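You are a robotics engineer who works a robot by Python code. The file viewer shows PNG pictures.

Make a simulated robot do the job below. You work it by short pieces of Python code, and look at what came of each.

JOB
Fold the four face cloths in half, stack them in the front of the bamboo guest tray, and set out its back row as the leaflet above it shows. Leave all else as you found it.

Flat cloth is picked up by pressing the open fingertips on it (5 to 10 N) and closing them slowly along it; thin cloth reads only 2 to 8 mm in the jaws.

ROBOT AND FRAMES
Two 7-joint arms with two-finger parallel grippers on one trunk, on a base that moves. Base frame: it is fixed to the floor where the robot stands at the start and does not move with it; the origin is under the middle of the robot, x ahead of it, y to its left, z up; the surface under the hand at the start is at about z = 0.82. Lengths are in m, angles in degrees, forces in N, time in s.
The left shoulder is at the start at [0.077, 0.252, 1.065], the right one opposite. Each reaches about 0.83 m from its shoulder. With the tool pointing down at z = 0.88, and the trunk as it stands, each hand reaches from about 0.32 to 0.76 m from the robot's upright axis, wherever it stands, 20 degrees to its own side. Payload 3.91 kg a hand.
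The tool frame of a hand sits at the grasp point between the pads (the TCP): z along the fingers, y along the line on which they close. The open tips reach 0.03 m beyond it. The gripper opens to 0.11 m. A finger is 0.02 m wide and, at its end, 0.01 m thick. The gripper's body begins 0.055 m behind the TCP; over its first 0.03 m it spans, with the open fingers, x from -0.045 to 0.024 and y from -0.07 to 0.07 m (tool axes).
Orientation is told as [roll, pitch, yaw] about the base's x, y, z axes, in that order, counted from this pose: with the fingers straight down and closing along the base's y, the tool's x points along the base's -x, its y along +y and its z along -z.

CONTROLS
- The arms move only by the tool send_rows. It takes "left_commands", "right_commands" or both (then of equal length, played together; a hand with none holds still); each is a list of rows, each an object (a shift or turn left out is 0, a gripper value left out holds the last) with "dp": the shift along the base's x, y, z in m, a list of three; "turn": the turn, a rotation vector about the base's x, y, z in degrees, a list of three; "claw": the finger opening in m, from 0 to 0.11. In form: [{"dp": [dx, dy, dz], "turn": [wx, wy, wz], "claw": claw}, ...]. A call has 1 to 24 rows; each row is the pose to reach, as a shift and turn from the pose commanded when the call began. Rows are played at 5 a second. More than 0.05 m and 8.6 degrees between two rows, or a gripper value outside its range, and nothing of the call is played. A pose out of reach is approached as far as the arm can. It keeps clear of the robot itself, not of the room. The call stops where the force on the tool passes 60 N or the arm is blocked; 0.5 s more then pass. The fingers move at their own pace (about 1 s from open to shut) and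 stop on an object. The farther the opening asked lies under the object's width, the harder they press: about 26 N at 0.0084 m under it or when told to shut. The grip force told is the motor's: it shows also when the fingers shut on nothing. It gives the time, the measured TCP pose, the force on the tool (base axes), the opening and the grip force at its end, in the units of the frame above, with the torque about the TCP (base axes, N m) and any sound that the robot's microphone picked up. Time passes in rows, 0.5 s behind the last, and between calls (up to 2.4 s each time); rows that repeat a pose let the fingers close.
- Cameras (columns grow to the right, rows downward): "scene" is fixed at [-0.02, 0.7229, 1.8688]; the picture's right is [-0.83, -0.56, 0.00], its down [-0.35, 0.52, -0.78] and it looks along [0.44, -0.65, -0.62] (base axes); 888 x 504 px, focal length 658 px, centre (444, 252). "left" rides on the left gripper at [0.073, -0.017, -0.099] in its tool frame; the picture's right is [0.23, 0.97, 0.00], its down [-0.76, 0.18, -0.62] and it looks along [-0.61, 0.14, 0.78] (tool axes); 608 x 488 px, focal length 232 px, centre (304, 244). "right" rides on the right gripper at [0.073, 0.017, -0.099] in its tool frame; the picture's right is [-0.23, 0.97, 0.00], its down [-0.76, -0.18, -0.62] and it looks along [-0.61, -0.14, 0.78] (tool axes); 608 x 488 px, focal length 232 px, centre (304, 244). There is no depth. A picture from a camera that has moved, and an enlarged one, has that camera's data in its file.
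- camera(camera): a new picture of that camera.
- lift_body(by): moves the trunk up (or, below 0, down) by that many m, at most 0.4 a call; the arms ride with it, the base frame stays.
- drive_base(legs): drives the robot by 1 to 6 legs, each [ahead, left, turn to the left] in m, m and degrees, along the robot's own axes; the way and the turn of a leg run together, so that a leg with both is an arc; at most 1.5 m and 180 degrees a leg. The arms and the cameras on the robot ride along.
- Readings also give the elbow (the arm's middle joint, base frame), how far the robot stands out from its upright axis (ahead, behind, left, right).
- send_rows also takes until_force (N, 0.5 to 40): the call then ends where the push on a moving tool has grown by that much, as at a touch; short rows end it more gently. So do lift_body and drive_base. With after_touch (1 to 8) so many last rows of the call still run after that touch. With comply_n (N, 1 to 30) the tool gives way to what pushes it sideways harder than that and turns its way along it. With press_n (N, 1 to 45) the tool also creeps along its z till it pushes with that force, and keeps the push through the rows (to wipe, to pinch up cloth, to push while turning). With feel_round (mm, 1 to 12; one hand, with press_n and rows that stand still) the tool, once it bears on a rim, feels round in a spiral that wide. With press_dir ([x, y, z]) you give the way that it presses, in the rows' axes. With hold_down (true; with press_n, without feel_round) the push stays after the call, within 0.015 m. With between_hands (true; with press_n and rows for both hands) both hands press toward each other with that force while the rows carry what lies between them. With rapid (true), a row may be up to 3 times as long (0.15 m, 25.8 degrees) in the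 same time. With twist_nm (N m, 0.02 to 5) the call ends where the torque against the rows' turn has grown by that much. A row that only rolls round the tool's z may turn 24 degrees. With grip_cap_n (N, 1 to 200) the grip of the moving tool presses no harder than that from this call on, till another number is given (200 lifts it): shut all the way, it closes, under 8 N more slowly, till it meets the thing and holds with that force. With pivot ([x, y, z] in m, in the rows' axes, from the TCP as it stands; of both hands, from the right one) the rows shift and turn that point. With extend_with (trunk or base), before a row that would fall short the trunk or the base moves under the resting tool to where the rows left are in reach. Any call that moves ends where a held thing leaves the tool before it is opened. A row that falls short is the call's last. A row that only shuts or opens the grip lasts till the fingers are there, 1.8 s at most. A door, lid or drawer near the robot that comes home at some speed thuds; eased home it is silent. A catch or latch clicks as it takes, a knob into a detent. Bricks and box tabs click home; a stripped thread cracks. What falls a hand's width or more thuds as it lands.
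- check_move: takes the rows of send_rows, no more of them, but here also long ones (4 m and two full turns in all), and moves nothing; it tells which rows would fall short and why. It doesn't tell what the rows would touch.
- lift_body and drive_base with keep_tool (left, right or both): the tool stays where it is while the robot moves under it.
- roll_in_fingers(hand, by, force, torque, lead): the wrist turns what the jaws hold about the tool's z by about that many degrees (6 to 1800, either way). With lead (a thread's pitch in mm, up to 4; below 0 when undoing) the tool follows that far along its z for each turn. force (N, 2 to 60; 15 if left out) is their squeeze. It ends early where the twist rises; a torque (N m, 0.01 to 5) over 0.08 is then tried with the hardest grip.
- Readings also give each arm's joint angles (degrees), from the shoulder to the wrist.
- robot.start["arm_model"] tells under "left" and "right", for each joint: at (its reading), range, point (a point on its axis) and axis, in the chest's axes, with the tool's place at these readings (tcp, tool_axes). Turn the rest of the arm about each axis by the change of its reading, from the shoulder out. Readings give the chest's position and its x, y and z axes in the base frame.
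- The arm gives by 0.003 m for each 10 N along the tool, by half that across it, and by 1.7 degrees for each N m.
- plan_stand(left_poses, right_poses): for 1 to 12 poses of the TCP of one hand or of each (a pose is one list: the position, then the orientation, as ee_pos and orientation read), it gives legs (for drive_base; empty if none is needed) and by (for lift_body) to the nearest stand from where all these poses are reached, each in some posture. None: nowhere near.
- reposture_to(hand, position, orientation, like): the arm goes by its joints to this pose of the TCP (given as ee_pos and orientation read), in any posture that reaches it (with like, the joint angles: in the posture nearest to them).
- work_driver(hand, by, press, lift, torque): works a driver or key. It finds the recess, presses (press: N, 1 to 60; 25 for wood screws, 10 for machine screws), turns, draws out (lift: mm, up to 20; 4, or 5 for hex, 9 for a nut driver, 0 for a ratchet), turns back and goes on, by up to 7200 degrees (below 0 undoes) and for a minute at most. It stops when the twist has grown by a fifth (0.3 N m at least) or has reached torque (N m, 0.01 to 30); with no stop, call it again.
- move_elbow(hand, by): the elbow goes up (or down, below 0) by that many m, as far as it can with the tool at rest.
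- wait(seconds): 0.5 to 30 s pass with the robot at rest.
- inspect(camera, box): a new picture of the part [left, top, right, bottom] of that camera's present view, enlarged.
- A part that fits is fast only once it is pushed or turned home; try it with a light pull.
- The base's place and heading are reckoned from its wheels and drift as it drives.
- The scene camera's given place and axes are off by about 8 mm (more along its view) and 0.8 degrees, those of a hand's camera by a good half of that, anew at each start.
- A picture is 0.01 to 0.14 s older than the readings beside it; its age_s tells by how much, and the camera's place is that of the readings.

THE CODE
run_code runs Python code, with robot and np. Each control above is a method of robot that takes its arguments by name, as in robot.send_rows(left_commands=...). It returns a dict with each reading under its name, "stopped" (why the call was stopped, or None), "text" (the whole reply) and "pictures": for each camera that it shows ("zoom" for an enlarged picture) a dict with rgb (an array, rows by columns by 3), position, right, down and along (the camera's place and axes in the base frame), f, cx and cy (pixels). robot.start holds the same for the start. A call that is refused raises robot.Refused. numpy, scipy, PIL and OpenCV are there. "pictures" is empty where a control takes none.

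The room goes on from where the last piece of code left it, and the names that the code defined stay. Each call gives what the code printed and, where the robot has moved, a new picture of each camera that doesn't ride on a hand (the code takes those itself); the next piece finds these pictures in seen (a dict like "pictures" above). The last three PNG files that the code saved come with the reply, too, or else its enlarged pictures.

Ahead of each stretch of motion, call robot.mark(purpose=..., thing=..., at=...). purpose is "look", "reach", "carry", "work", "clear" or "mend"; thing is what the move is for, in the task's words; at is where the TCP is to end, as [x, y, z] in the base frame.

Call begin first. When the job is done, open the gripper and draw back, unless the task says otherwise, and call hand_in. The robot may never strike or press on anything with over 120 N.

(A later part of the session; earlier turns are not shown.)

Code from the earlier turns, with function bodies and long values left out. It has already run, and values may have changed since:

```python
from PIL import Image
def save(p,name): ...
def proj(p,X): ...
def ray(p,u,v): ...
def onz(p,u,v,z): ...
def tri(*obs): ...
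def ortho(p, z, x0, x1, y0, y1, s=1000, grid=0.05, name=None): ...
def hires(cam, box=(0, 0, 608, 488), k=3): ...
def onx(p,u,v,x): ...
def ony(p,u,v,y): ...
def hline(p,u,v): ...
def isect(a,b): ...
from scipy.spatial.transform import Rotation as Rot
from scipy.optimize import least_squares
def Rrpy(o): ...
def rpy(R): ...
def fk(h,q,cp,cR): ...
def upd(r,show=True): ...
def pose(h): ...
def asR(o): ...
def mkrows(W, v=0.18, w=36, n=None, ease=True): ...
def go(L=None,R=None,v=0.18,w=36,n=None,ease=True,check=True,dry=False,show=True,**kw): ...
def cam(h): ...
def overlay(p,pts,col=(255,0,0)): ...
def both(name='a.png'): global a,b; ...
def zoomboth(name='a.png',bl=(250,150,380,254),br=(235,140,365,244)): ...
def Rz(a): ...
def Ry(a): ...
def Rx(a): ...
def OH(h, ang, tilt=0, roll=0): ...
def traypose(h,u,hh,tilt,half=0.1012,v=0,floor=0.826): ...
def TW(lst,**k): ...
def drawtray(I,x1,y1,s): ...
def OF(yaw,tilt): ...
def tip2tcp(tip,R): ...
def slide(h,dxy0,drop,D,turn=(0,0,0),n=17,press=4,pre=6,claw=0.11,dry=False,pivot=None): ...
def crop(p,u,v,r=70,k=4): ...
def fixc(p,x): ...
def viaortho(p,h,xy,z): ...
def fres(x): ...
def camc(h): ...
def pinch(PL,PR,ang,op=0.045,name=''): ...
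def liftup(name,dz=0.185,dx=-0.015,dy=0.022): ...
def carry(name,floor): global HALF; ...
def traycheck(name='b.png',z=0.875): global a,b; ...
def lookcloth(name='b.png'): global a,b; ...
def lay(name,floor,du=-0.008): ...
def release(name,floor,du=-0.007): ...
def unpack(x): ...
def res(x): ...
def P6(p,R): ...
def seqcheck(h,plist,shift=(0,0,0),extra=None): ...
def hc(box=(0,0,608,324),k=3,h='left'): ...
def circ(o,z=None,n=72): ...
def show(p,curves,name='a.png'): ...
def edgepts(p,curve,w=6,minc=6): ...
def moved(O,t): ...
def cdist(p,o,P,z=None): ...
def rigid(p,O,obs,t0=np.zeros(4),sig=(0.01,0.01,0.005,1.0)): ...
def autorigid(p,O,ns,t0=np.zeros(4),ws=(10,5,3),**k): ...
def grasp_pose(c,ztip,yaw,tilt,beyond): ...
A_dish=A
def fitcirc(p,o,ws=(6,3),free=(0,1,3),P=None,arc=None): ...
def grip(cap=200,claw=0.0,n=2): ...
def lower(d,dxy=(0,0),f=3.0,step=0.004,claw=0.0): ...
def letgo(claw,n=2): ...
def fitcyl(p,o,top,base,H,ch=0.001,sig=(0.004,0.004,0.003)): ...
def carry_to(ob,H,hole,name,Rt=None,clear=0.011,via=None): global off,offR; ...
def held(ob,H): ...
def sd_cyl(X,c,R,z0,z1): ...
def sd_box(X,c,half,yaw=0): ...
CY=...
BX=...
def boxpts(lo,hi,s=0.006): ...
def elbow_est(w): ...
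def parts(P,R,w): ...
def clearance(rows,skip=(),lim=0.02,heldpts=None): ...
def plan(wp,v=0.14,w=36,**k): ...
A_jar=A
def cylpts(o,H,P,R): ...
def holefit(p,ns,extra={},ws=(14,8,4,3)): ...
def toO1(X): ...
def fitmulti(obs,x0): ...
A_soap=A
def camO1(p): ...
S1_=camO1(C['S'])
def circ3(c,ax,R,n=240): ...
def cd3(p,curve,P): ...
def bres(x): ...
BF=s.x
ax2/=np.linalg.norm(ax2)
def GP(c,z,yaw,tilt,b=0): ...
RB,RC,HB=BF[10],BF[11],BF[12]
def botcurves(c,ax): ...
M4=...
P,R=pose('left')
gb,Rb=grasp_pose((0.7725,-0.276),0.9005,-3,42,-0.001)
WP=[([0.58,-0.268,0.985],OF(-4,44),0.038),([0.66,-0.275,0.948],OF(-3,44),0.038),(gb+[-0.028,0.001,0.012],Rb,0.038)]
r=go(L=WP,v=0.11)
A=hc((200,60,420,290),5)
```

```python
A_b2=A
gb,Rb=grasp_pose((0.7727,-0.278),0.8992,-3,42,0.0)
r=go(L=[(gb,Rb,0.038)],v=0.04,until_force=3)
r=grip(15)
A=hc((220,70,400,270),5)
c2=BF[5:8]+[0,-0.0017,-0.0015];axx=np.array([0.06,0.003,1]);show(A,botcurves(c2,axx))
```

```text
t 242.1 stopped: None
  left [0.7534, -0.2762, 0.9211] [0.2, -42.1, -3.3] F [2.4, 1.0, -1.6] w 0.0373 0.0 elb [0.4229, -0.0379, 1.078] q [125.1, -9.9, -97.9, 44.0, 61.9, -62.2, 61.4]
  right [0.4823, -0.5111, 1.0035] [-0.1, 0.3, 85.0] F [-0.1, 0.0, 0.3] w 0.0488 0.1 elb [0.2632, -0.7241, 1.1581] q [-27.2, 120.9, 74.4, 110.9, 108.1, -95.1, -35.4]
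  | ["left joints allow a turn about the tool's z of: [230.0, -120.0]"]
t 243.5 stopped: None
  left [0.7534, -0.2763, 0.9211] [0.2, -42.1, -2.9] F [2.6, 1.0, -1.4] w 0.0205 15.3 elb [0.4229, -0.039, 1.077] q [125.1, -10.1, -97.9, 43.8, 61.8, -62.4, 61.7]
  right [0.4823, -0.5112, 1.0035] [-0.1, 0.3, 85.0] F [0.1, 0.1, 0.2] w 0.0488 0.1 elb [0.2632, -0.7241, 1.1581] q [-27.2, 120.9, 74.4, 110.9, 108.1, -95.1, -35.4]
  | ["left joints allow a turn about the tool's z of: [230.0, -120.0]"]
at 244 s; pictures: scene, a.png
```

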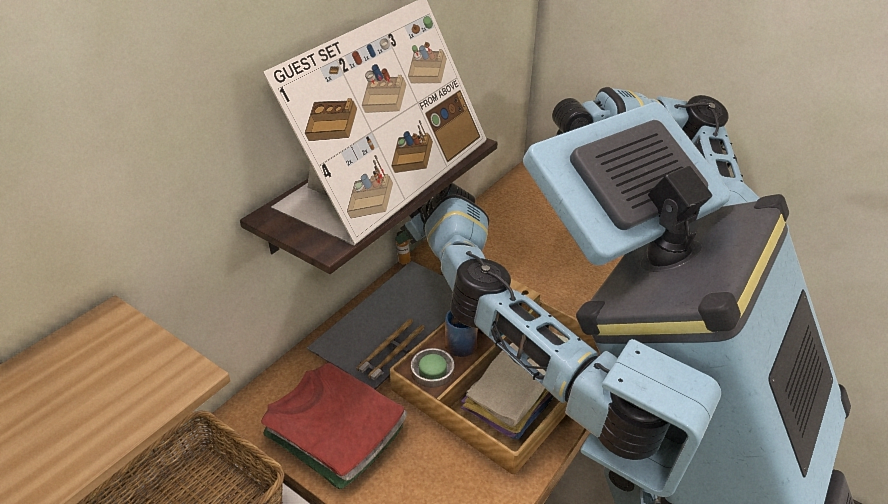

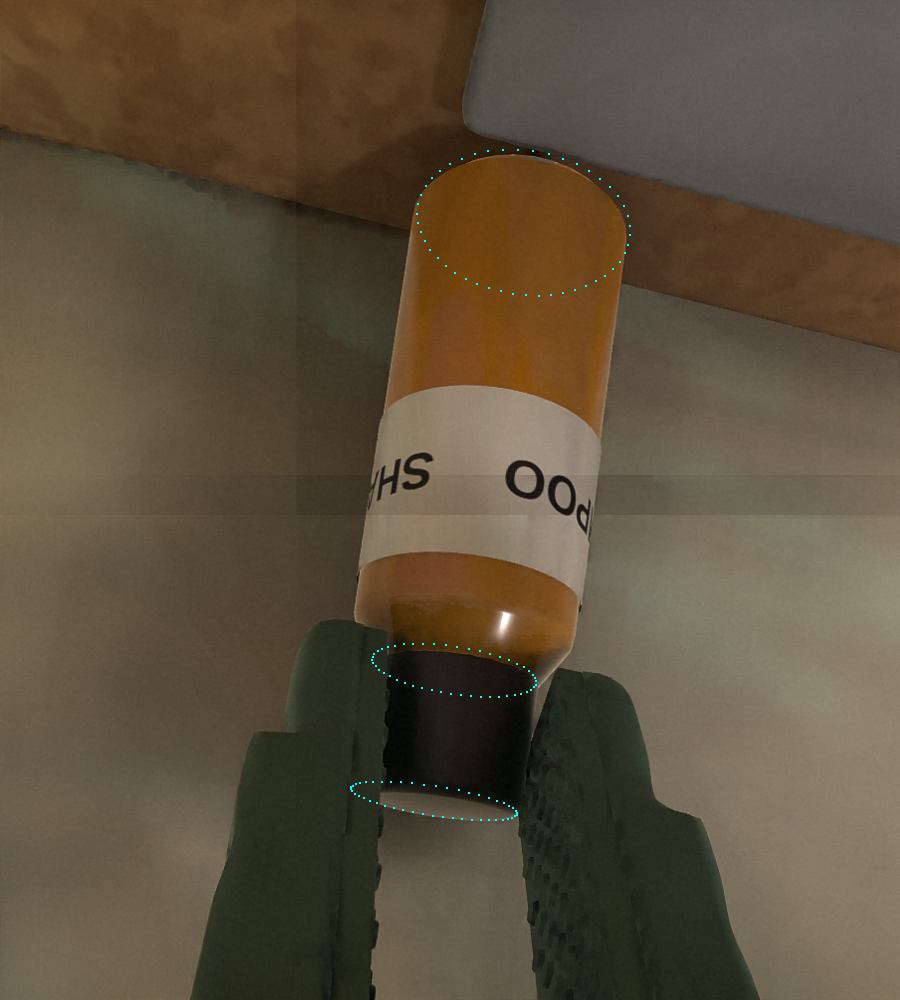

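```python
def fitbottle(p,c0,ax0,base,capb,capt,sig=(0.0015,0.002,0.001),sa=0.01):
    def f(x):
        ax=np.r_[x[3:5],1];ax/=np.linalg.norm(ax);c=x[:3]
        o=list(cd3(p,circ3(c+0.001*ax,ax,RB),base)/0.0003)
        if capb:o+=list(cd3(p,circ3(c+(HB-0.018)*ax,ax,RC),capb)/0.0005)
        if capt:o+=list(cd3(p,circ3(c+(HB-0.0005)*ax,ax,RC),capt)/0.0005)
        return np.r_[o,(c-c0)/np.array(sig),(x[3:5]-ax0[:2])/np.array([sa,0.03])]
    s=least_squares(f,np.r_[c0,ax0[:2]],x_scale=[.001]*3+[.01]*2,loss='soft_l1');ax=np.r_[s.x[3:5],1];return s.x[:3],ax/np.linalg.norm(ax)
c2,axx=fitbottle(A,c2,axx,[(412,205),(430,178),(465,160),(510,154),(555,163),(595,187),(622,218)],[(395,655),(430,651),(470,655),(505,664),(535,680)],[(430,816),(480,819),(512,815)]);print(c2,axx)
Pg,Rg=pose('left');offR=Rg.T@(c2-Pg);axR=Rg.T@axx
def upright(R,axR):
    a_=R@axR;v_=np.cross(a_,[0,0,1]);return Rot.from_rotvec(v_/max(np.linalg.norm(v_),1e-9)*np.arcsin(np.linalg.norm(v_))).as_matrix()@R
Ru=upright(Rg,axR);Rt=Rz(-20)@Ru;print(rpy(Ru))
tgt=np.r_[M4['h5'][:2],0.8765+0.012]-Rt@offR;print(tgt)
hp=np.vstack([circ3(c2+h_*axx,axx,RB,16) for h_ in(0,.02,.04,.06)]);hp=(hp-Pg)@Rg
WP=[(Pg+[-0.022,0.001,0.012],Rg,0),([0.65,-0.275,0.962],Ru,0),([0.545,-0.274,1.008],Rz(-6)@Ru,0),([0.46,-0.262,1.01],Rz(-14)@Ru,0),(tgt+[0.002,-0.006,0.02],Rt,0),(tgt,Rt,0)]
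cl=plan(WP,v=0.11,skip=['bot2'],heldpts=hp,lim=0.025)
```

```text
[ 0.7691 -0.2795  0.8302] [0.0668 0.0165 0.9976]
[  1.8356 -45.8648  -4.0365]
[ 0.4201 -0.2067  0.9782]
CHECK 21 every row is in reach
close: [(('held', 'table'), 0.0013, 1), (('held', 'wall'), 0.0015, 1), (('held', 'block'), 0.0056, 19), (('held', 'tray'), 0.0075, 21), (('fing', 'wall'), 0.008, 1), (('wrist', 'brk2'), 0.0132, 1), (('held', 'bot1'), 0.0144, 18), (('held', 'lid'), 0.0227, 21), (('elbow', 'tum'), 0.023, 1), (('held', 'jar'), 0.0248, 21)]
at 244 s; pictures: scene
```

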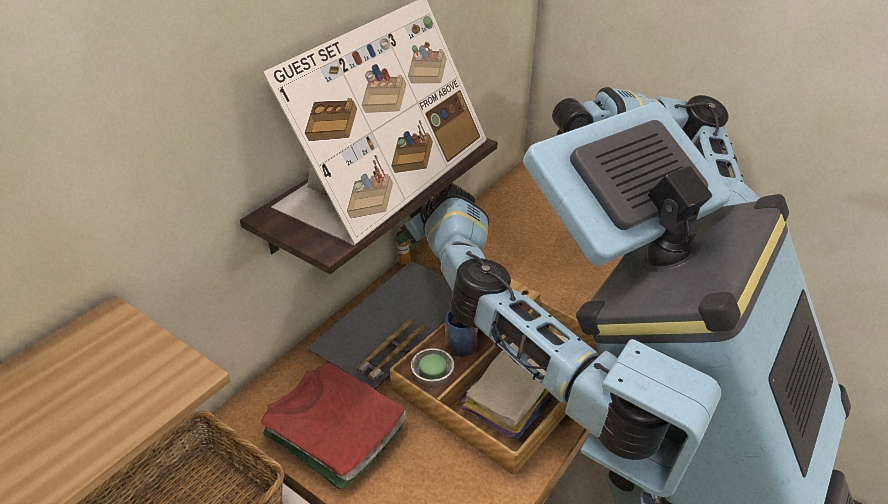

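```python
WP=[(Pg+[-0.009,0.0,0.012],Rg,0),([0.65,-0.275,0.962],Ru,0),([0.545,-0.274,1.009],Rz(-6)@Ru,0),([0.455,-0.258,1.012],Rz(-14)@Ru,0),(tgt+[0.001,-0.003,0.026],Rt,0),(tgt,Rt,0)]
cl=plan(WP,v=0.11,skip=['bot2'],heldpts=hp,lim=0.02)
robot.mark(purpose='carry',thing='shampoo bottle',at=list(tgt-[0,0,0.025]))
r=go(L=WP,v=0.11)
A=hc((160,20,440,270),4);P,R=pose('left');cb=P+R@offR;print(cb,R@axR)
show(A,botcurves(cb,R@axR)+[circ(M4[n]) for n in('h4','h5','b1','b2','h3')])
```

```text
CHECK 21 every row is in reach
close: [(('held', 'wall'), 0.0003, 1), (('held', 'table'), 0.003, 1), (('fing', 'wall'), 0.0069, 1), (('held', 'tray'), 0.0075, 21), (('wrist', 'brk2'), 0.01, 1), (('held', 'block'), 0.0112, 19), (('held', 'bot1'), 0.0144, 18)]
t 248.1 stopped: None
  left [0.42, -0.2071, 0.9782] [2.2, -45.4, -24.4] F [2.9, 0.9, -1.0] w 0.0205 14.9 elb [0.4121, 0.122, 1.168] q [141.2, 17.7, -94.2, 137.4, 58.7, -86.6, 101.3]
  right [0.4823, -0.5113, 1.0035] [-0.1, 0.3, 85.0] F [-0.2, 0.2, 0.3] w 0.0488 0.1 elb [0.263, -0.7241, 1.1569] q [-27.1, 120.9, 74.5, 110.9, 108.2, -95.2, -35.4]
  | ["left joints allow a turn about the tool's z of: [130.0, -90.0]"]
[ 0.4393 -0.2155  0.8884] [ 0.0056 -0.0074  1.    ]
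at 248 s; pictures: scene, a.png
```

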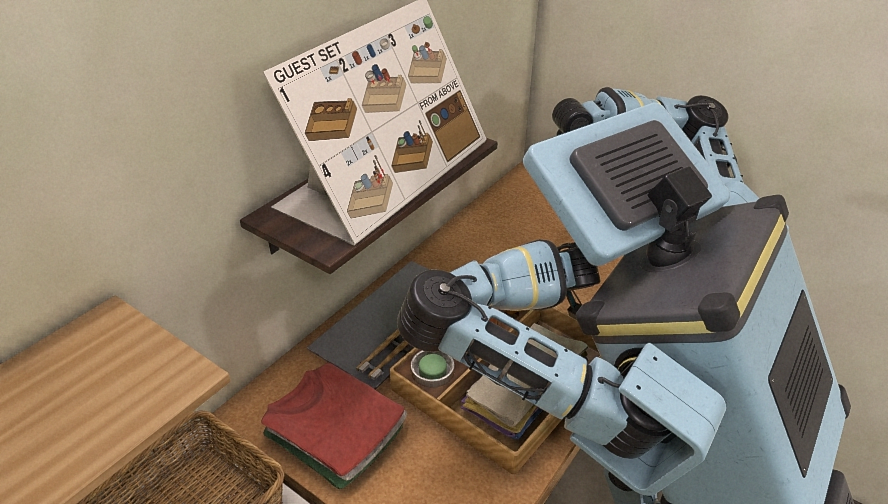

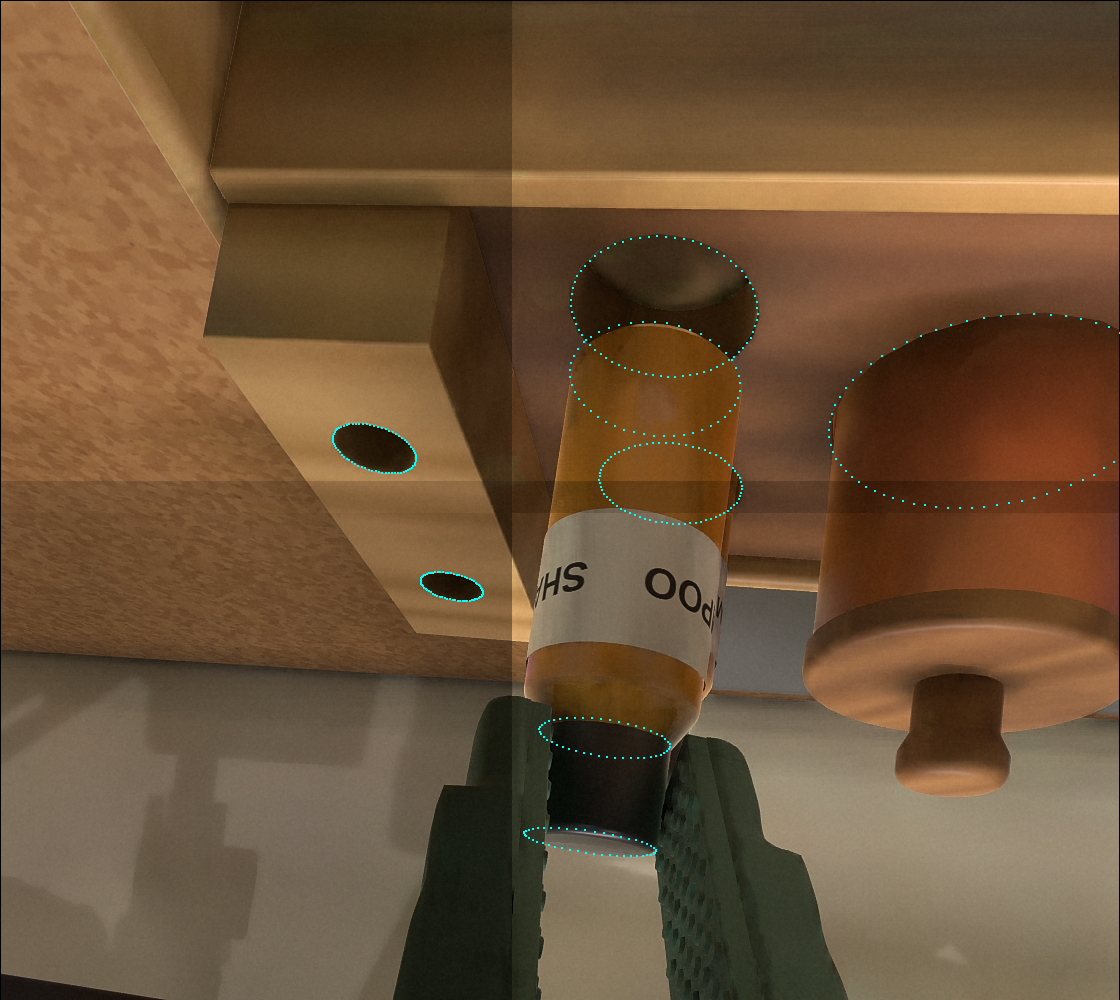

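```python
M5=holefit(A,['b1','b2'],{'h5':[(570,300),(578,272),(600,250),(630,238),(665,235),(700,243),(733,262),(753,290),(757,320)]},ws=(6,3))
bb,e=fitcyl(A,np.r_[cb[:2],RB,cb[2]+0.001],[(573,362),(595,338),(625,326),(655,323),(690,331),(718,348),(736,372)],[],0,sig=(0.002,0.002,0.0005));print(bb,M5['h5'])
d=M5['h5'][:2]-bb[:2];print(d)
assert np.linalg.norm(d)<0.003
print(robot.check_move(left_commands=[{'dp':[d[0],d[1],-0.028]}])['text'])
r=lower(0.030,d)
A=hc((160,20,440,270),4);P,R=pose('left');print(P+R@offR)
show(A,[circ(M5[n]) for n in('h5','b1','b2')])
```

```text
hole shift [-0.0057  0.0026  0.0002  1.6218] 1.456159524137592
[ 0.44   -0.2157  0.0147  0.8892] [ 0.4365 -0.2147  0.0163  0.8787]
[-0.0034  0.0009]
Traceback (most recent call last):
  File "code106", line 5, in <module>
    assert np.linalg.norm(d)<0.003
           ^^^^^^^^^^^^^^^^^^^^^^^
AssertionError
at 248 s; pictures: none, as the robot has not moved
```

```python
def holefit2(p,Mb,ns,extra={},ws=(5,3),sig=(0.002,0.002,0.0015,0.1)):
    t=np.zeros(4)
    for w in ws:
        Mx=moved(Mb,t);ob={n:edgepts(p,circ(Mx[n]),w) for n in ns};ob.update(extra)
        t,e=rigid(p,Mb,ob,t,sig=sig)
    print('hole shift',t,e);return moved(Mb,t)
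M5=holefit2(A,M4,['b1','b2'],{'h5':[(570,300),(578,272),(600,250),(630,238),(665,235),(700,243),(733,262),(753,290),(757,320)]})
d=M5['h5'][:2]-bb[:2];print(M5['h5'],M4['h5'],d)
show(A,[circ(M5[n]) for n in('h5','b1','b2','h3')])
```

```text
hole shift [-0.0005  0.0001  0.      0.1055] 0.2736220692182858
[ 0.4396 -0.2157  0.0163  0.8756] [ 0.4399 -0.2157  0.0163  0.8755] [-0.0004 -0.0001]
at 248 s; pictures: a.png
```

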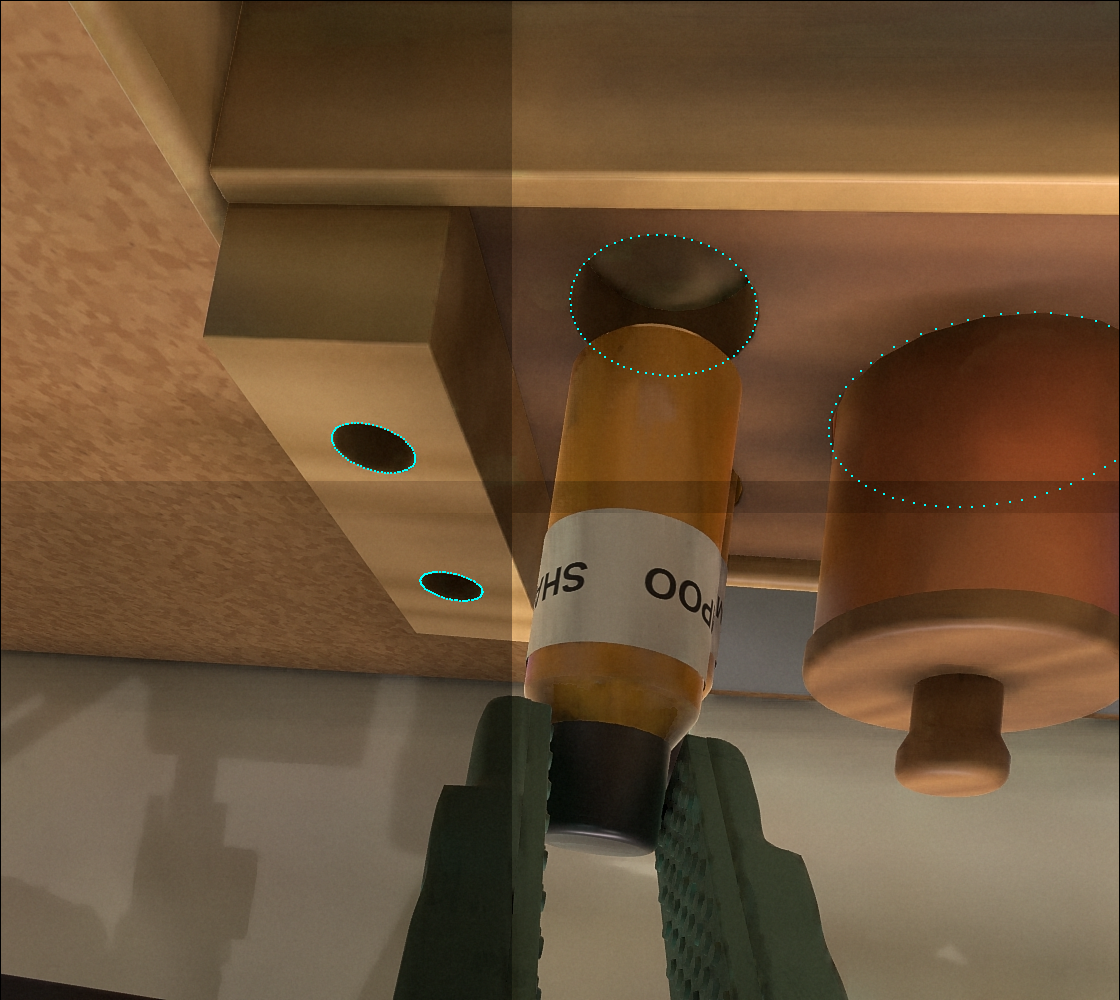

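```python
c=robot.check_move(left_commands=[{'dp':[0,0,-0.028]}]);print(c['text']);assert not any('fall short' in k for k in c)
r=lower(0.030,(0,0))
A=hc((160,20,440,270),4);P,R=pose('left');print(P+R@offR)
show(A,[circ(M5[n]) for n in('h5','b1','b2')])
```

```text
every row is in reach
t 249.6 stopped: stopped in row 5 (left hand): the force on the tool changed by as much as was asked; the commanded pose now lies on the row's line, as far along as the tool got
  left [0.4199, -0.2069, 0.9667] [2.2, -45.4, -24.4] F [2.4, 0.6, -1.3] w 0.0205 15.3 elb [0.415, 0.12, 1.1601] q [139.8, 17.4, -95.4, 137.8, 56.5, -86.8, 102.1]
  right [0.4822, -0.5112, 1.0036] [-0.1, 0.3, 85.0] F [-0.1, 0.0, 0.1] w 0.0488 0.1 elb [0.263, -0.7241, 1.1569] q [-27.1, 120.9, 74.5, 110.9, 108.2, -95.3, -35.4]
  | ["left joints allow a turn about the tool's z of: [140.0, -90.0]", "stopped in row 5 (left hand): the force on the tool changed by as much as was asked; the commanded pose now lies on the row's line, as far along as the tool got"]
went down 0.0115 torque [-0.1, 0.14, -0.12]
[ 0.4392 -0.2153  0.8769]
at 250 s; pictures: scene, a.png
```

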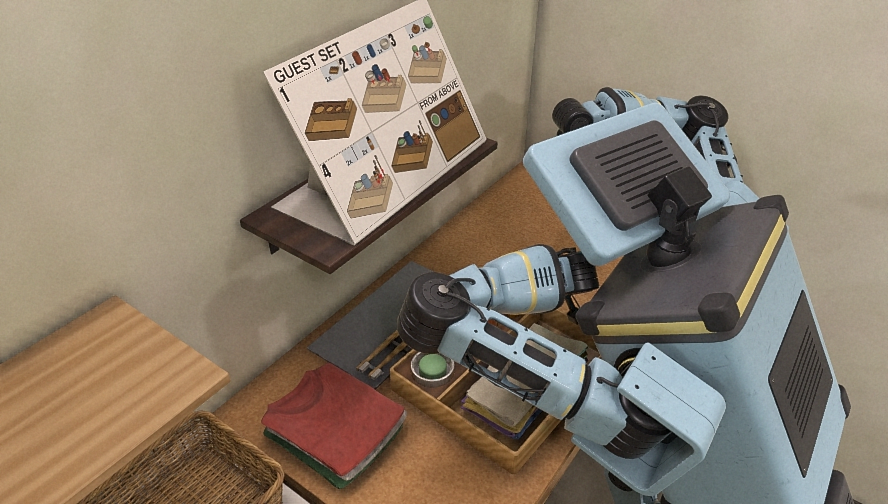

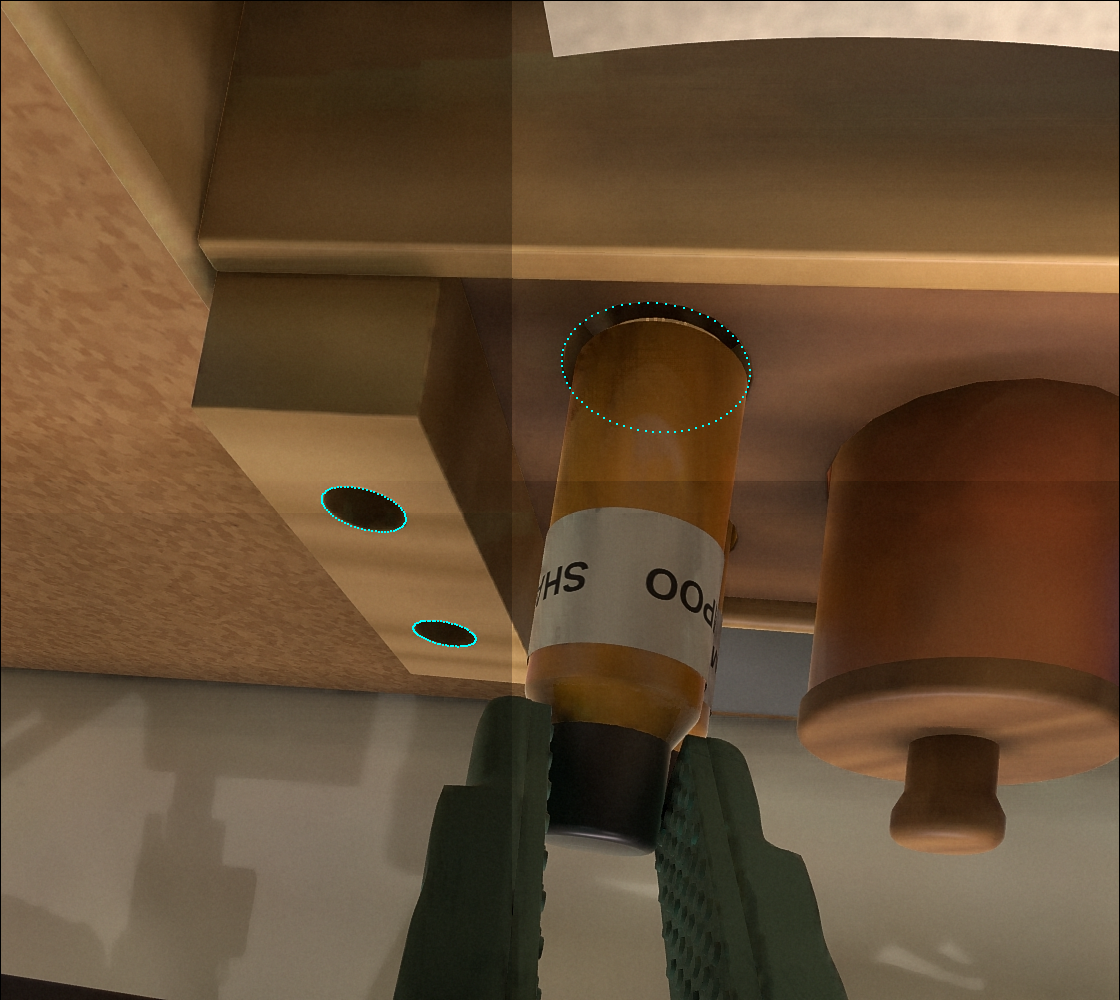

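```python
Z=hc((280,80,370,150),6)
for zz in(0.8756,0.8766,0.8776):
    bb,e=fitcyl(A,np.r_[cb[:2],RB,zz],[(577,355),(595,334),(625,321),(655,318),(690,326),(722,345),(745,372)],[],0,sig=(0.003,0.003,0.00002));print(bb,e,M5['h5'][:2]-bb[:2])
Image.fromarray(g_:=np.clip((Z['rgb']/255.)**0.6*255,0,255).astype(np.uint8)).resize((1080,840),Image.BICUBIC).save('a.png')
```

```text
[ 0.4412 -0.2157  0.0147  0.8756] 0.4364810027796533 [-0.0016 -0.0001]
[ 0.44   -0.2153  0.0147  0.8766] 0.2968774003028286 [-0.0004 -0.0005]
[ 0.4389 -0.2149  0.0147  0.8776] 0.3246920006837817 [ 0.0007 -0.0008]
at 250 s; pictures: a.png
```

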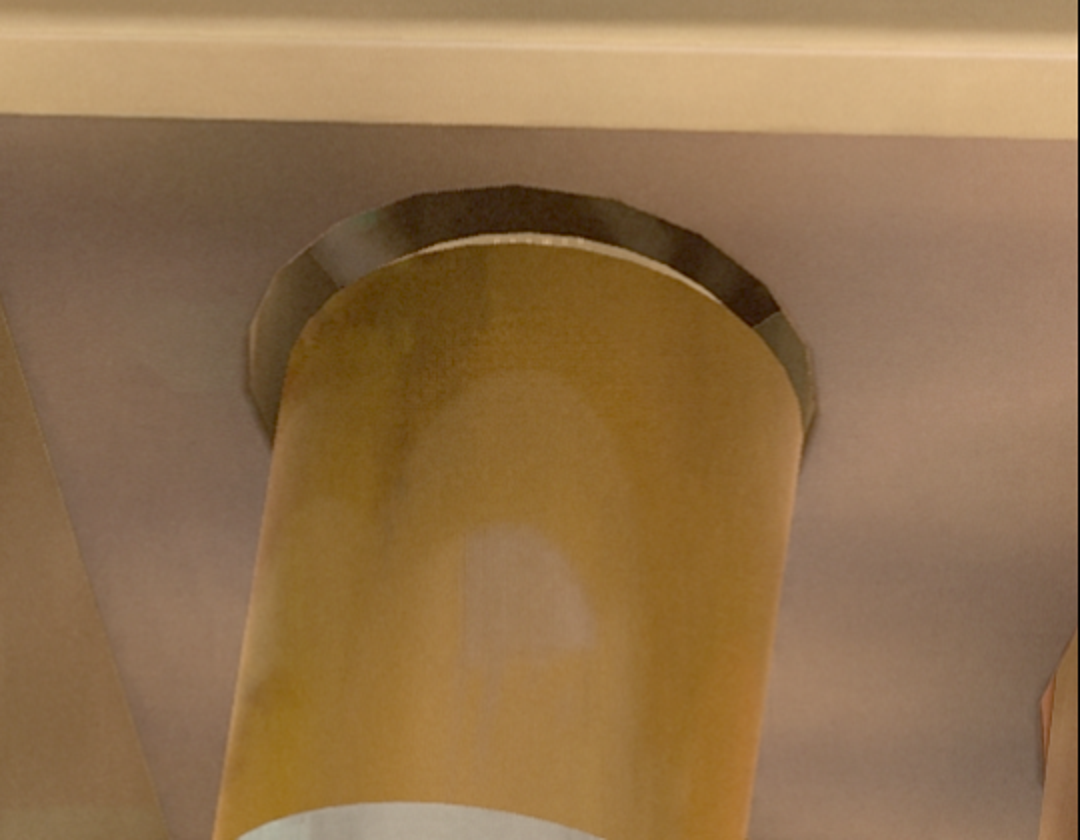

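```python
robot.mark(purpose='mend',thing='shampoo bottle',at=list(pose('left')[0]+[-0.0008,-0.0004,-0.013]))
r=lower(0.016,(-0.0008,-0.0004),step=0.002)
A=hc((160,20,440,270),4);P,R=pose('left');print(P+R@offR)
show(A,[circ(M5[n]) for n in('h5','b1','b2')])
```

```text
t 251.8 stopped: stopped in row 8 (left hand): the force on the tool changed by as much as was asked; the commanded pose now lies on the row's line, as far along as the tool got
  left [0.4192, -0.2079, 0.9549] [2.2, -45.4, -24.4] F [2.2, 0.8, -0.5] w 0.0203 14.7 elb [0.4179, 0.117, 1.1518] q [138.4, 16.8, -96.9, 138.0, 54.1, -87.1, 103.0]
  right [0.4822, -0.5112, 1.0035] [-0.1, 0.3, 85.0] F [-0.1, 0.2, 0.1] w 0.0488 0.0 elb [0.263, -0.7241, 1.1569] q [-27.1, 120.9, 74.5, 110.9, 108.2, -95.2, -35.4]
  | ["left joints allow a turn about the tool's z of: [290.0, -90.0]", "stopped in row 8 (left hand): the force on the tool changed by as much as was asked; the commanded pose now lies on the row's line, as far along as the tool got"]
went down 0.0118 torque [-0.13, 0.14, -0.15]
[ 0.4385 -0.2163  0.8651]
at 252 s; pictures: scene, a.png
```

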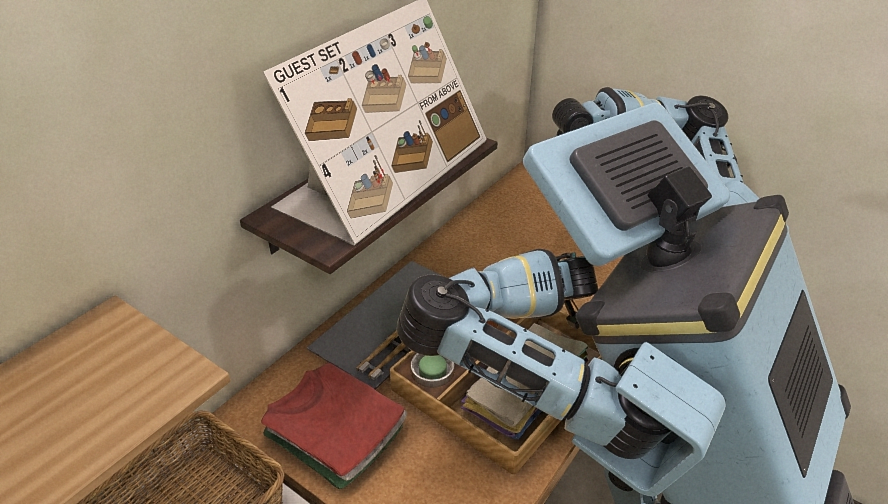

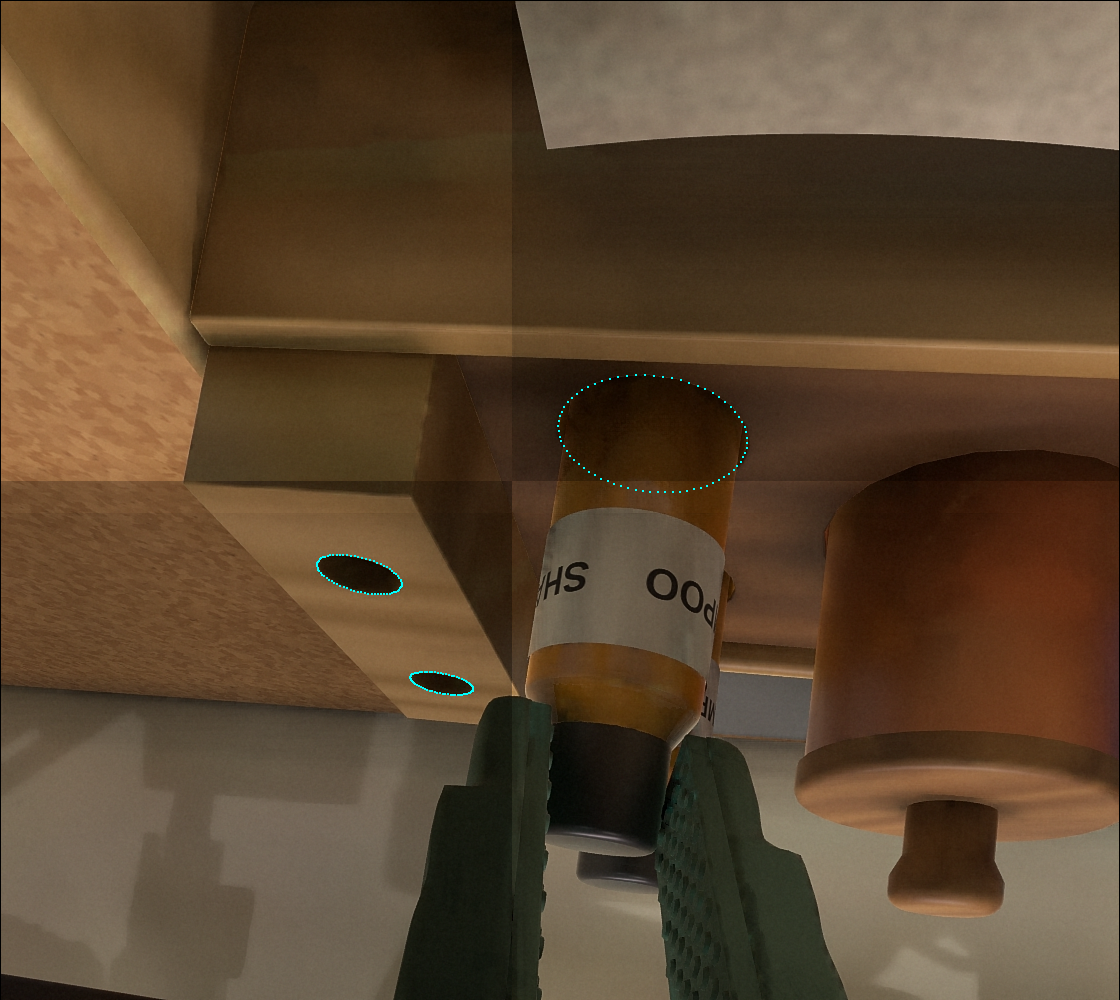

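```python
def raydist(p,uv,c,b_):
    out=[]
    for u,v in uv:
        d=ray(p,u,v);n=np.cross(d,b_);out.append(abs((np.asarray(p['position'])-c)@n)/np.linalg.norm(n))
    return np.array(out)
BRO=[(0,A_dish,[(190,365),(300,228),(420,80),(243,402),(370,277),(500,150)]),(0,A_soap,[(578,225),(640,103),(692,0),(628,255),(700,138),(782,0)]),
(1,A_dish,[(352,455),(480,367),(620,268),(385,490),(520,405),(660,325)]),(1,A_soap,[(720,305),(830,160),(948,0),(762,338),(900,177),(1050,0)]),(1,A_jar,[(1335,92),(1600,147),(1820,190),(1290,184),(1580,242),(1820,287)]),
(0,S1_,[(755,631),(660,717),(560,812),(776,650),(680,735),(580,830)]),(1,S1_,[(683,594),(590,680),(490,772),(706,613),(610,699),(510,791)])]
def f(x):
    o=[]
    for i,p,uv in BRO:
        b_=np.array([x[4*i+2],1,x[4*i+3]]);o+=list((raydist(p,uv,np.array([x[4*i],-0.05,x[4*i+1]]),b_/np.linalg.norm(b_))-x[8])/0.0004)
    return np.array(o+[x[3]/0.02,x[7]/0.02])
s=least_squares(f,[0.597,0.845,0.04,0,0.628,0.845,0.04,0,0.006],x_scale=0.001,loss='soft_l1');BR=s.x;print(BR,np.median(abs(s.fun)))
zb=BR[1]
print('ends',onz(A_soap,600,255,zb),onz(A_soap,733,333,zb),onz(A_dish,213,385,zb),onz(A_dish,365,474,zb))
print('head tip 2',onz(A_dish,930,112,zb+0.003),'rest1',onz(A_dish,270,160,zb-0.006),onz(A_dish,568,405,zb-0.006),'rest2',onz(A_dish,835,250,zb-0.006))
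def brush_pose(i,ygrip,depth,tilt=22):
    b_=np.array([BR[4*i+2],1,BR[4*i+3]]);b_/=np.linalg.norm(b_);c=np.array([BR[4*i],-0.05,BR[4*i+1]]);c=c+b_*(ygrip+0.05)/b_[1]
    upv=np.array([0,0,1.])-b_[2]*b_;upv/=np.linalg.norm(upv);tt=np.radians(tilt)
    z_=-np.cos(tt)*upv-np.sin(tt)*b_;x_=-np.cos(tt)*b_+np.sin(tt)*upv;R=np.c_[x_,np.cross(z_,x_),z_]
    return tip2tcp(c-depth*upv,R),R,c,b_
g1,R1_,c1,b1_=brush_pose(0,-0.008,0.0035);g2,R2_,c2_,b2_=brush_pose(1,-0.008,0.006);print(g1,rpy(R1_),g2)
def ins_pose(hole,zend,yaw,tilt=68,Lg=0.10):
    R=OF(yaw,tilt);return np.r_[hole[:2],zend+Lg]-0.0265*R[:,2],R
mid=P6([0.50,-0.08,1.02],OF(30,15))
for sh in(-0.06,-0.08,-0.10):
    print(sh,seqcheck('left',[P6([0.5,-0.19,1.02],OF(-15,40)),mid,P6(g1,R1_),P6(g2,R2_)],np.array([sh,0,0]))[:200])
    for yaw in(0,-10):
        print('   ',yaw,seqcheck('left',[P6([0.5,-0.19,1.02],OF(-15,40))]+[P6(*ins_pose(M5[n],z_,yaw)) for n in('b1','b2') for z_ in(0.925,0.862)],np.array([sh,0,0]))[:200])
```

```text
[ 0.5972  0.8453  0.0739 -0.0169  0.6324  0.8396  0.0511 -0.0014  0.0052] 1.1060937962703044
ends [ 0.594  -0.106   0.8453] [ 0.6252 -0.1077  0.8453] [ 0.5963 -0.1053  0.8453] [ 0.6276 -0.1063  0.8453]
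head tip 2 [0.6355 0.068  0.8483] rest1 [ 0.5869 -0.0366  0.8393] [ 0.6437 -0.0389  0.8393] rest2 [0.6472 0.0397 0.8393]
[0.6012 0.0036 0.8687] [-0.     22.9656 85.7749] [0.6351 0.0033 0.8613]
-0.06 every row is in reach
    0 every row is in reach
    -10 every row is in reach
-0.08 every row is in reach
    0 every row is in reach
    -10 every row is in reach
-0.1 every row is in reach
    0 every row is in reach
    -10 every row is in reach
at 252 s; pictures: scene
```

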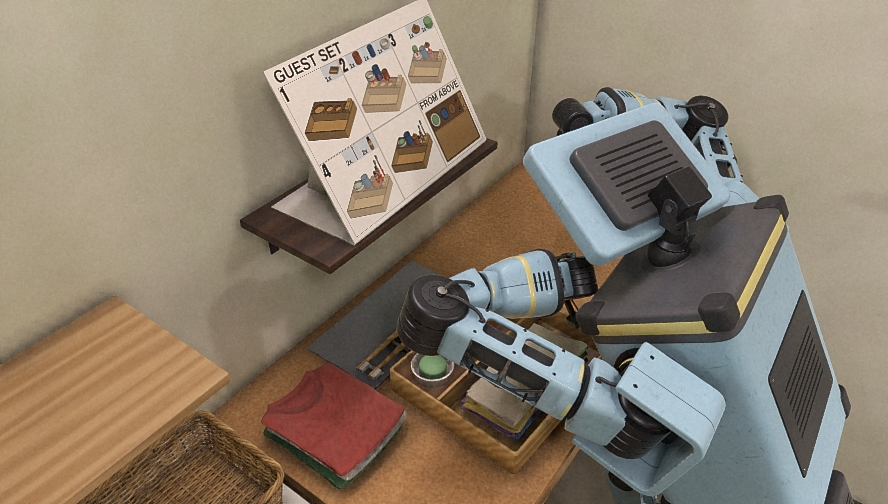

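```python
import inspect as _i
print(CY); print(BX); print(M5); print(BR)
print(pose('left'))
```

```text
{'dish': (array([0.4906, 0.0078]), 0.042, 0.864, 0.8935), 'tum': ((0.481, -0.08), 0.032, 0.864, 0.9535), 'jar': ((0.473, -0.157), 0.028, 0.864, 0.923), 'lid': ((0.4725, -0.158), 0.029, 0.92, 0.93), 'knob': ((0.4725, -0.158), 0.01, 0.92, 0.952), 'bot1': ((0.4933, -0.222), 0.0147, 0.864, 0.948), 'bot2': ((0.771, -0.276), 0.016, 0.83, 0.914)}
{'tray': ((0.397, -0.1, 0.85), (0.152, 0.178, 0.031), -5.5), 'block': ((0.46, -0.265, 0.89), (0.054, 0.018, 0.017), -5.5), 'stack': ((0.34, -0.097, 0.86), (0.068, 0.13, 0.022), -5), 'shelf': ((0.69, -0.105, 1.2), (0.11, 0.25, 0.026), -2.2), 'wall': ((0.8925, -0.1, 1), (0.1, 1, 1), -2.2), 'shirts': ((0.59, 0.21, 0.85), (0.11, 0.105, 0.03), -2), 'table': ((0.5, -0.25, 0.78), (0.3, 0.6, 0.05), -2.2), 'br1': ((0.598, -0.018, 0.845), (0.006, 0.09, 0.007), -2.3), 'br2': ((0.63, -0.018, 0.845), (0.006, 0.09, 0.007), -2.3), 'brk1': ((0.76, 0.085, 1.13), (0.05, 0.012, 0.05), 0), 'brk2': ((0.745, -0.29, 1.13), (0.05, 0.012, 0.05), 0)}
{'h1': array([0.4902, 0.0065, 0.0428, 0.8756]), 'h2': array([ 0.4817, -0.0802,  0.033 ,  0.8756]), 'h3': array([ 0.4732, -0.1575,  0.0292,  0.8756]), 'h4': array([ 0.493 , -0.2218,  0.0165,  0.8756]), 'h5': array([ 0.4396, -0.2157,  0.0163,  0.8756]), 'b1': array([ 0.4873, -0.2694,  0.0073,  0.904 ]), 'b2': array([ 0.4339, -0.2635,  0.0073,  0.904 ]), 'jar': array([ 0.7133, -0.1528,  0.0278,  0.8872]), 'tum': array([ 0.7167, -0.0733,  0.0317,  0.9174]), 'dish': array([0.7157, 0.0197, 0.0417, 0.857 ])}
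[ 0.5972  0.8453  0.0739 -0.0169  0.6324  0.8396  0.0511 -0.0014  0.0052]
(array([ 0.4192, -0.2079,  0.9549]), array([[-0.6394,  0.3879,  0.6638],
       [ 0.2901,  0.9213, -0.259 ],
       [-0.712 ,  0.027 , -0.7016]]))
at 252 s; pictures: none, as the robot has not moved
```

```python
CY['bot2']=((0.4393,-0.2158),.0147,.864,.948)
p0,R0=pose('left')
wp=[(p0+[-0.002,0.001,0.03],R0,0.031),(np.array([0.44,-0.17,1.02]),OF(-5,35),0.031)]
print(plan(wp,skip=('bot2',)))
```

```text
CHECK 6 every row is in reach
close: []
{}
at 252 s; pictures: scene
```

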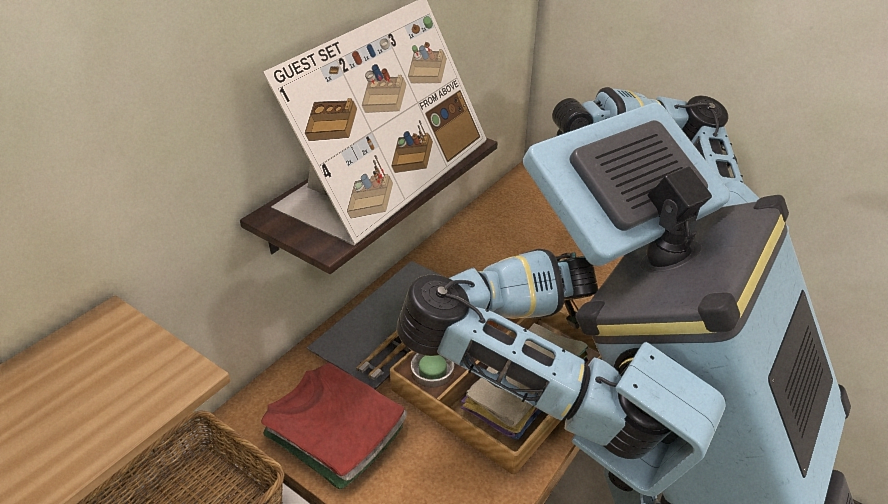

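```python
robot.mark(purpose='clear',thing='second bottle',at=[0.44,-0.17,1.02])
letgo(0.031,1)
p0,R0=pose('left')
r=go(L=[(p0+[-0.002,0.001,0.03],R0,0.031),(np.array([0.44,-0.17,1.02]),OF(-5,35),0.031)],v=0.12)
p=hc((0,0,608,488),2)
show(p,[])
z=robot.inspect(camera='scene',box=[255,0,505,250])
```

```text
t 254.2 stopped: None
  left [0.4399, -0.1695, 1.0211] [-0.4, -34.9, -4.8] F [1.5, 0.5, -1.0] w 0.0313 0.1 elb [0.4, 0.1418, 1.1861] q [144.3, 21.3, -86.6, 128.5, 79.2, -93.8, 103.0]
  right [0.4823, -0.5111, 1.0035] [-0.1, 0.3, 85.0] F [-0.1, 0.2, 0.2] w 0.0488 0.1 elb [0.263, -0.7241, 1.1569] q [-27.0, 120.9, 74.5, 110.9, 108.2, -95.3, -35.4]
  | ["left joints allow a turn about the tool's z of: [220.0, -70.0]"]
at 254 s; pictures: scene, a.png
```

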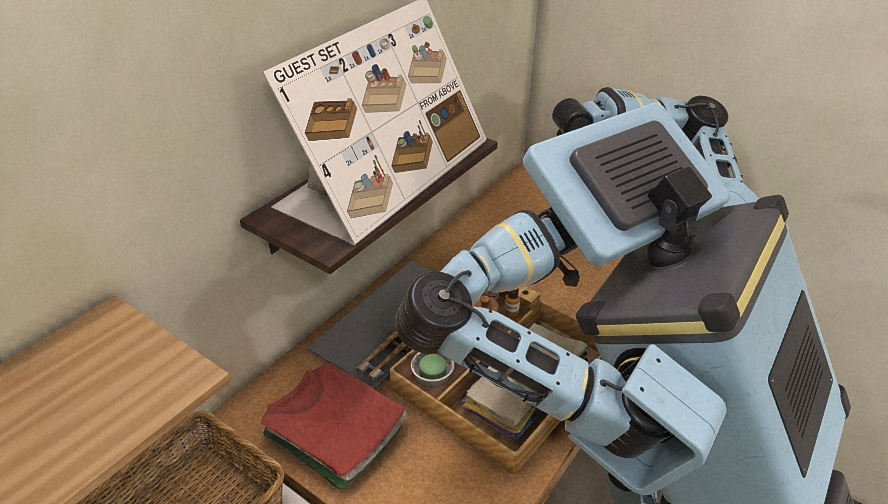

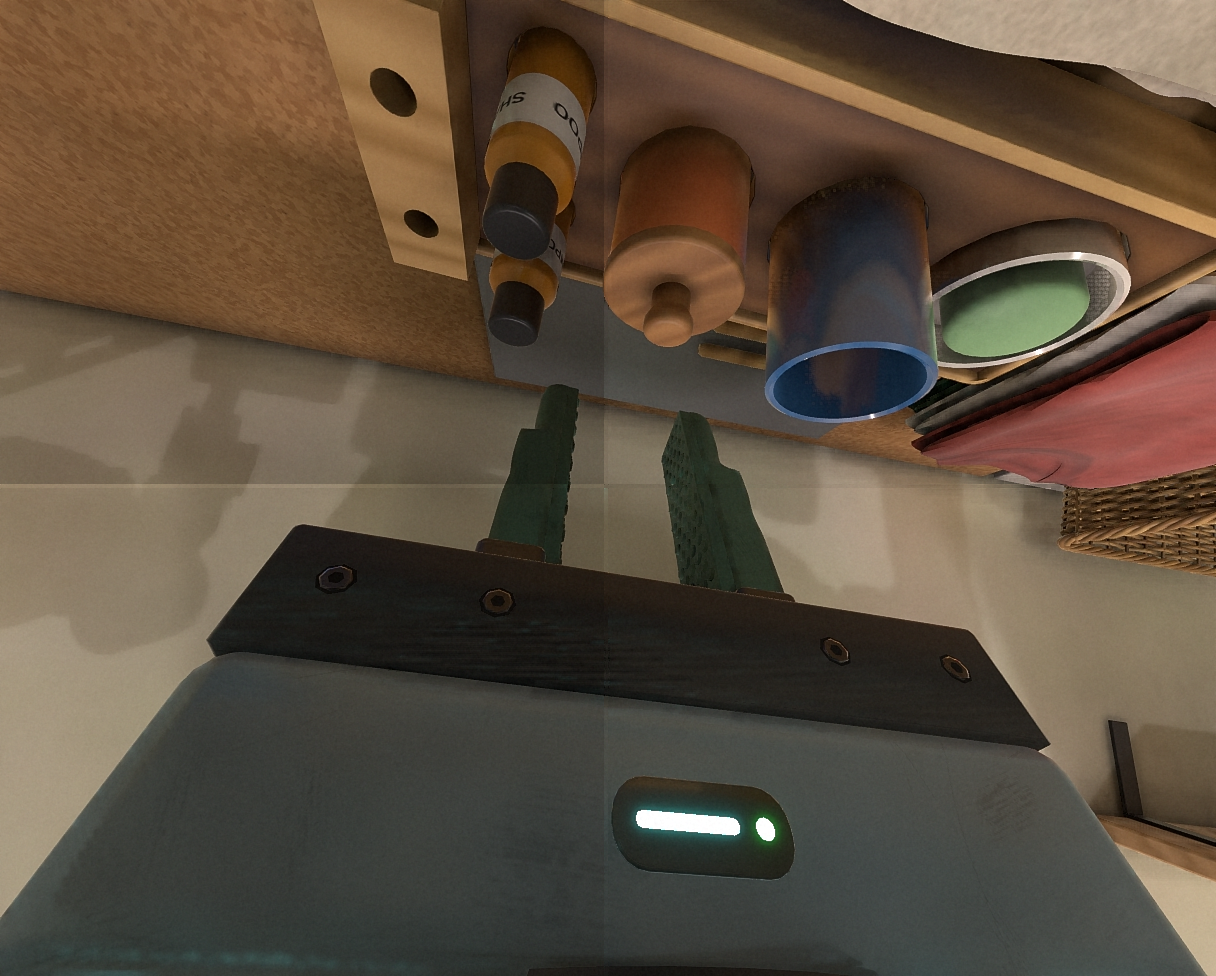

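```python
A_blk=p
for n in ['b1','b2']:
    print(n,proj(p,np.r_[M5[n][:2],M5[n][3]]))
M6=holefit2(p,M5,['b1','b2'])
print(M6['b1'],M6['b2'])
for n in ['b1','b2']:
    e=edgepts(p,circ(M6[n]),3)
    print(n,len(e))
show(p,[circ(M6['b1']),circ(M6['b2'])])
from PIL import Image
Image.open('a.png').crop((280,0,680,400)).resize((1000,1000)).save('a.png')
z=robot.inspect(camera='scene',box=[335,85,495,225])
Image.fromarray(z['pictures']['zoom']['rgb']).save('b.png')
```

```text
b1 [420.0238 223.7479]
b2 [391.6893  93.1578]
hole shift [ 0.0001  0.0006 -0.     -0.011 ] 0.23835609227615973
[ 0.4874 -0.2688  0.0073  0.9039] [ 0.434  -0.2629  0.0073  0.9039]
b1 73
b2 73
at 254 s; pictures: a.png, b.png
```

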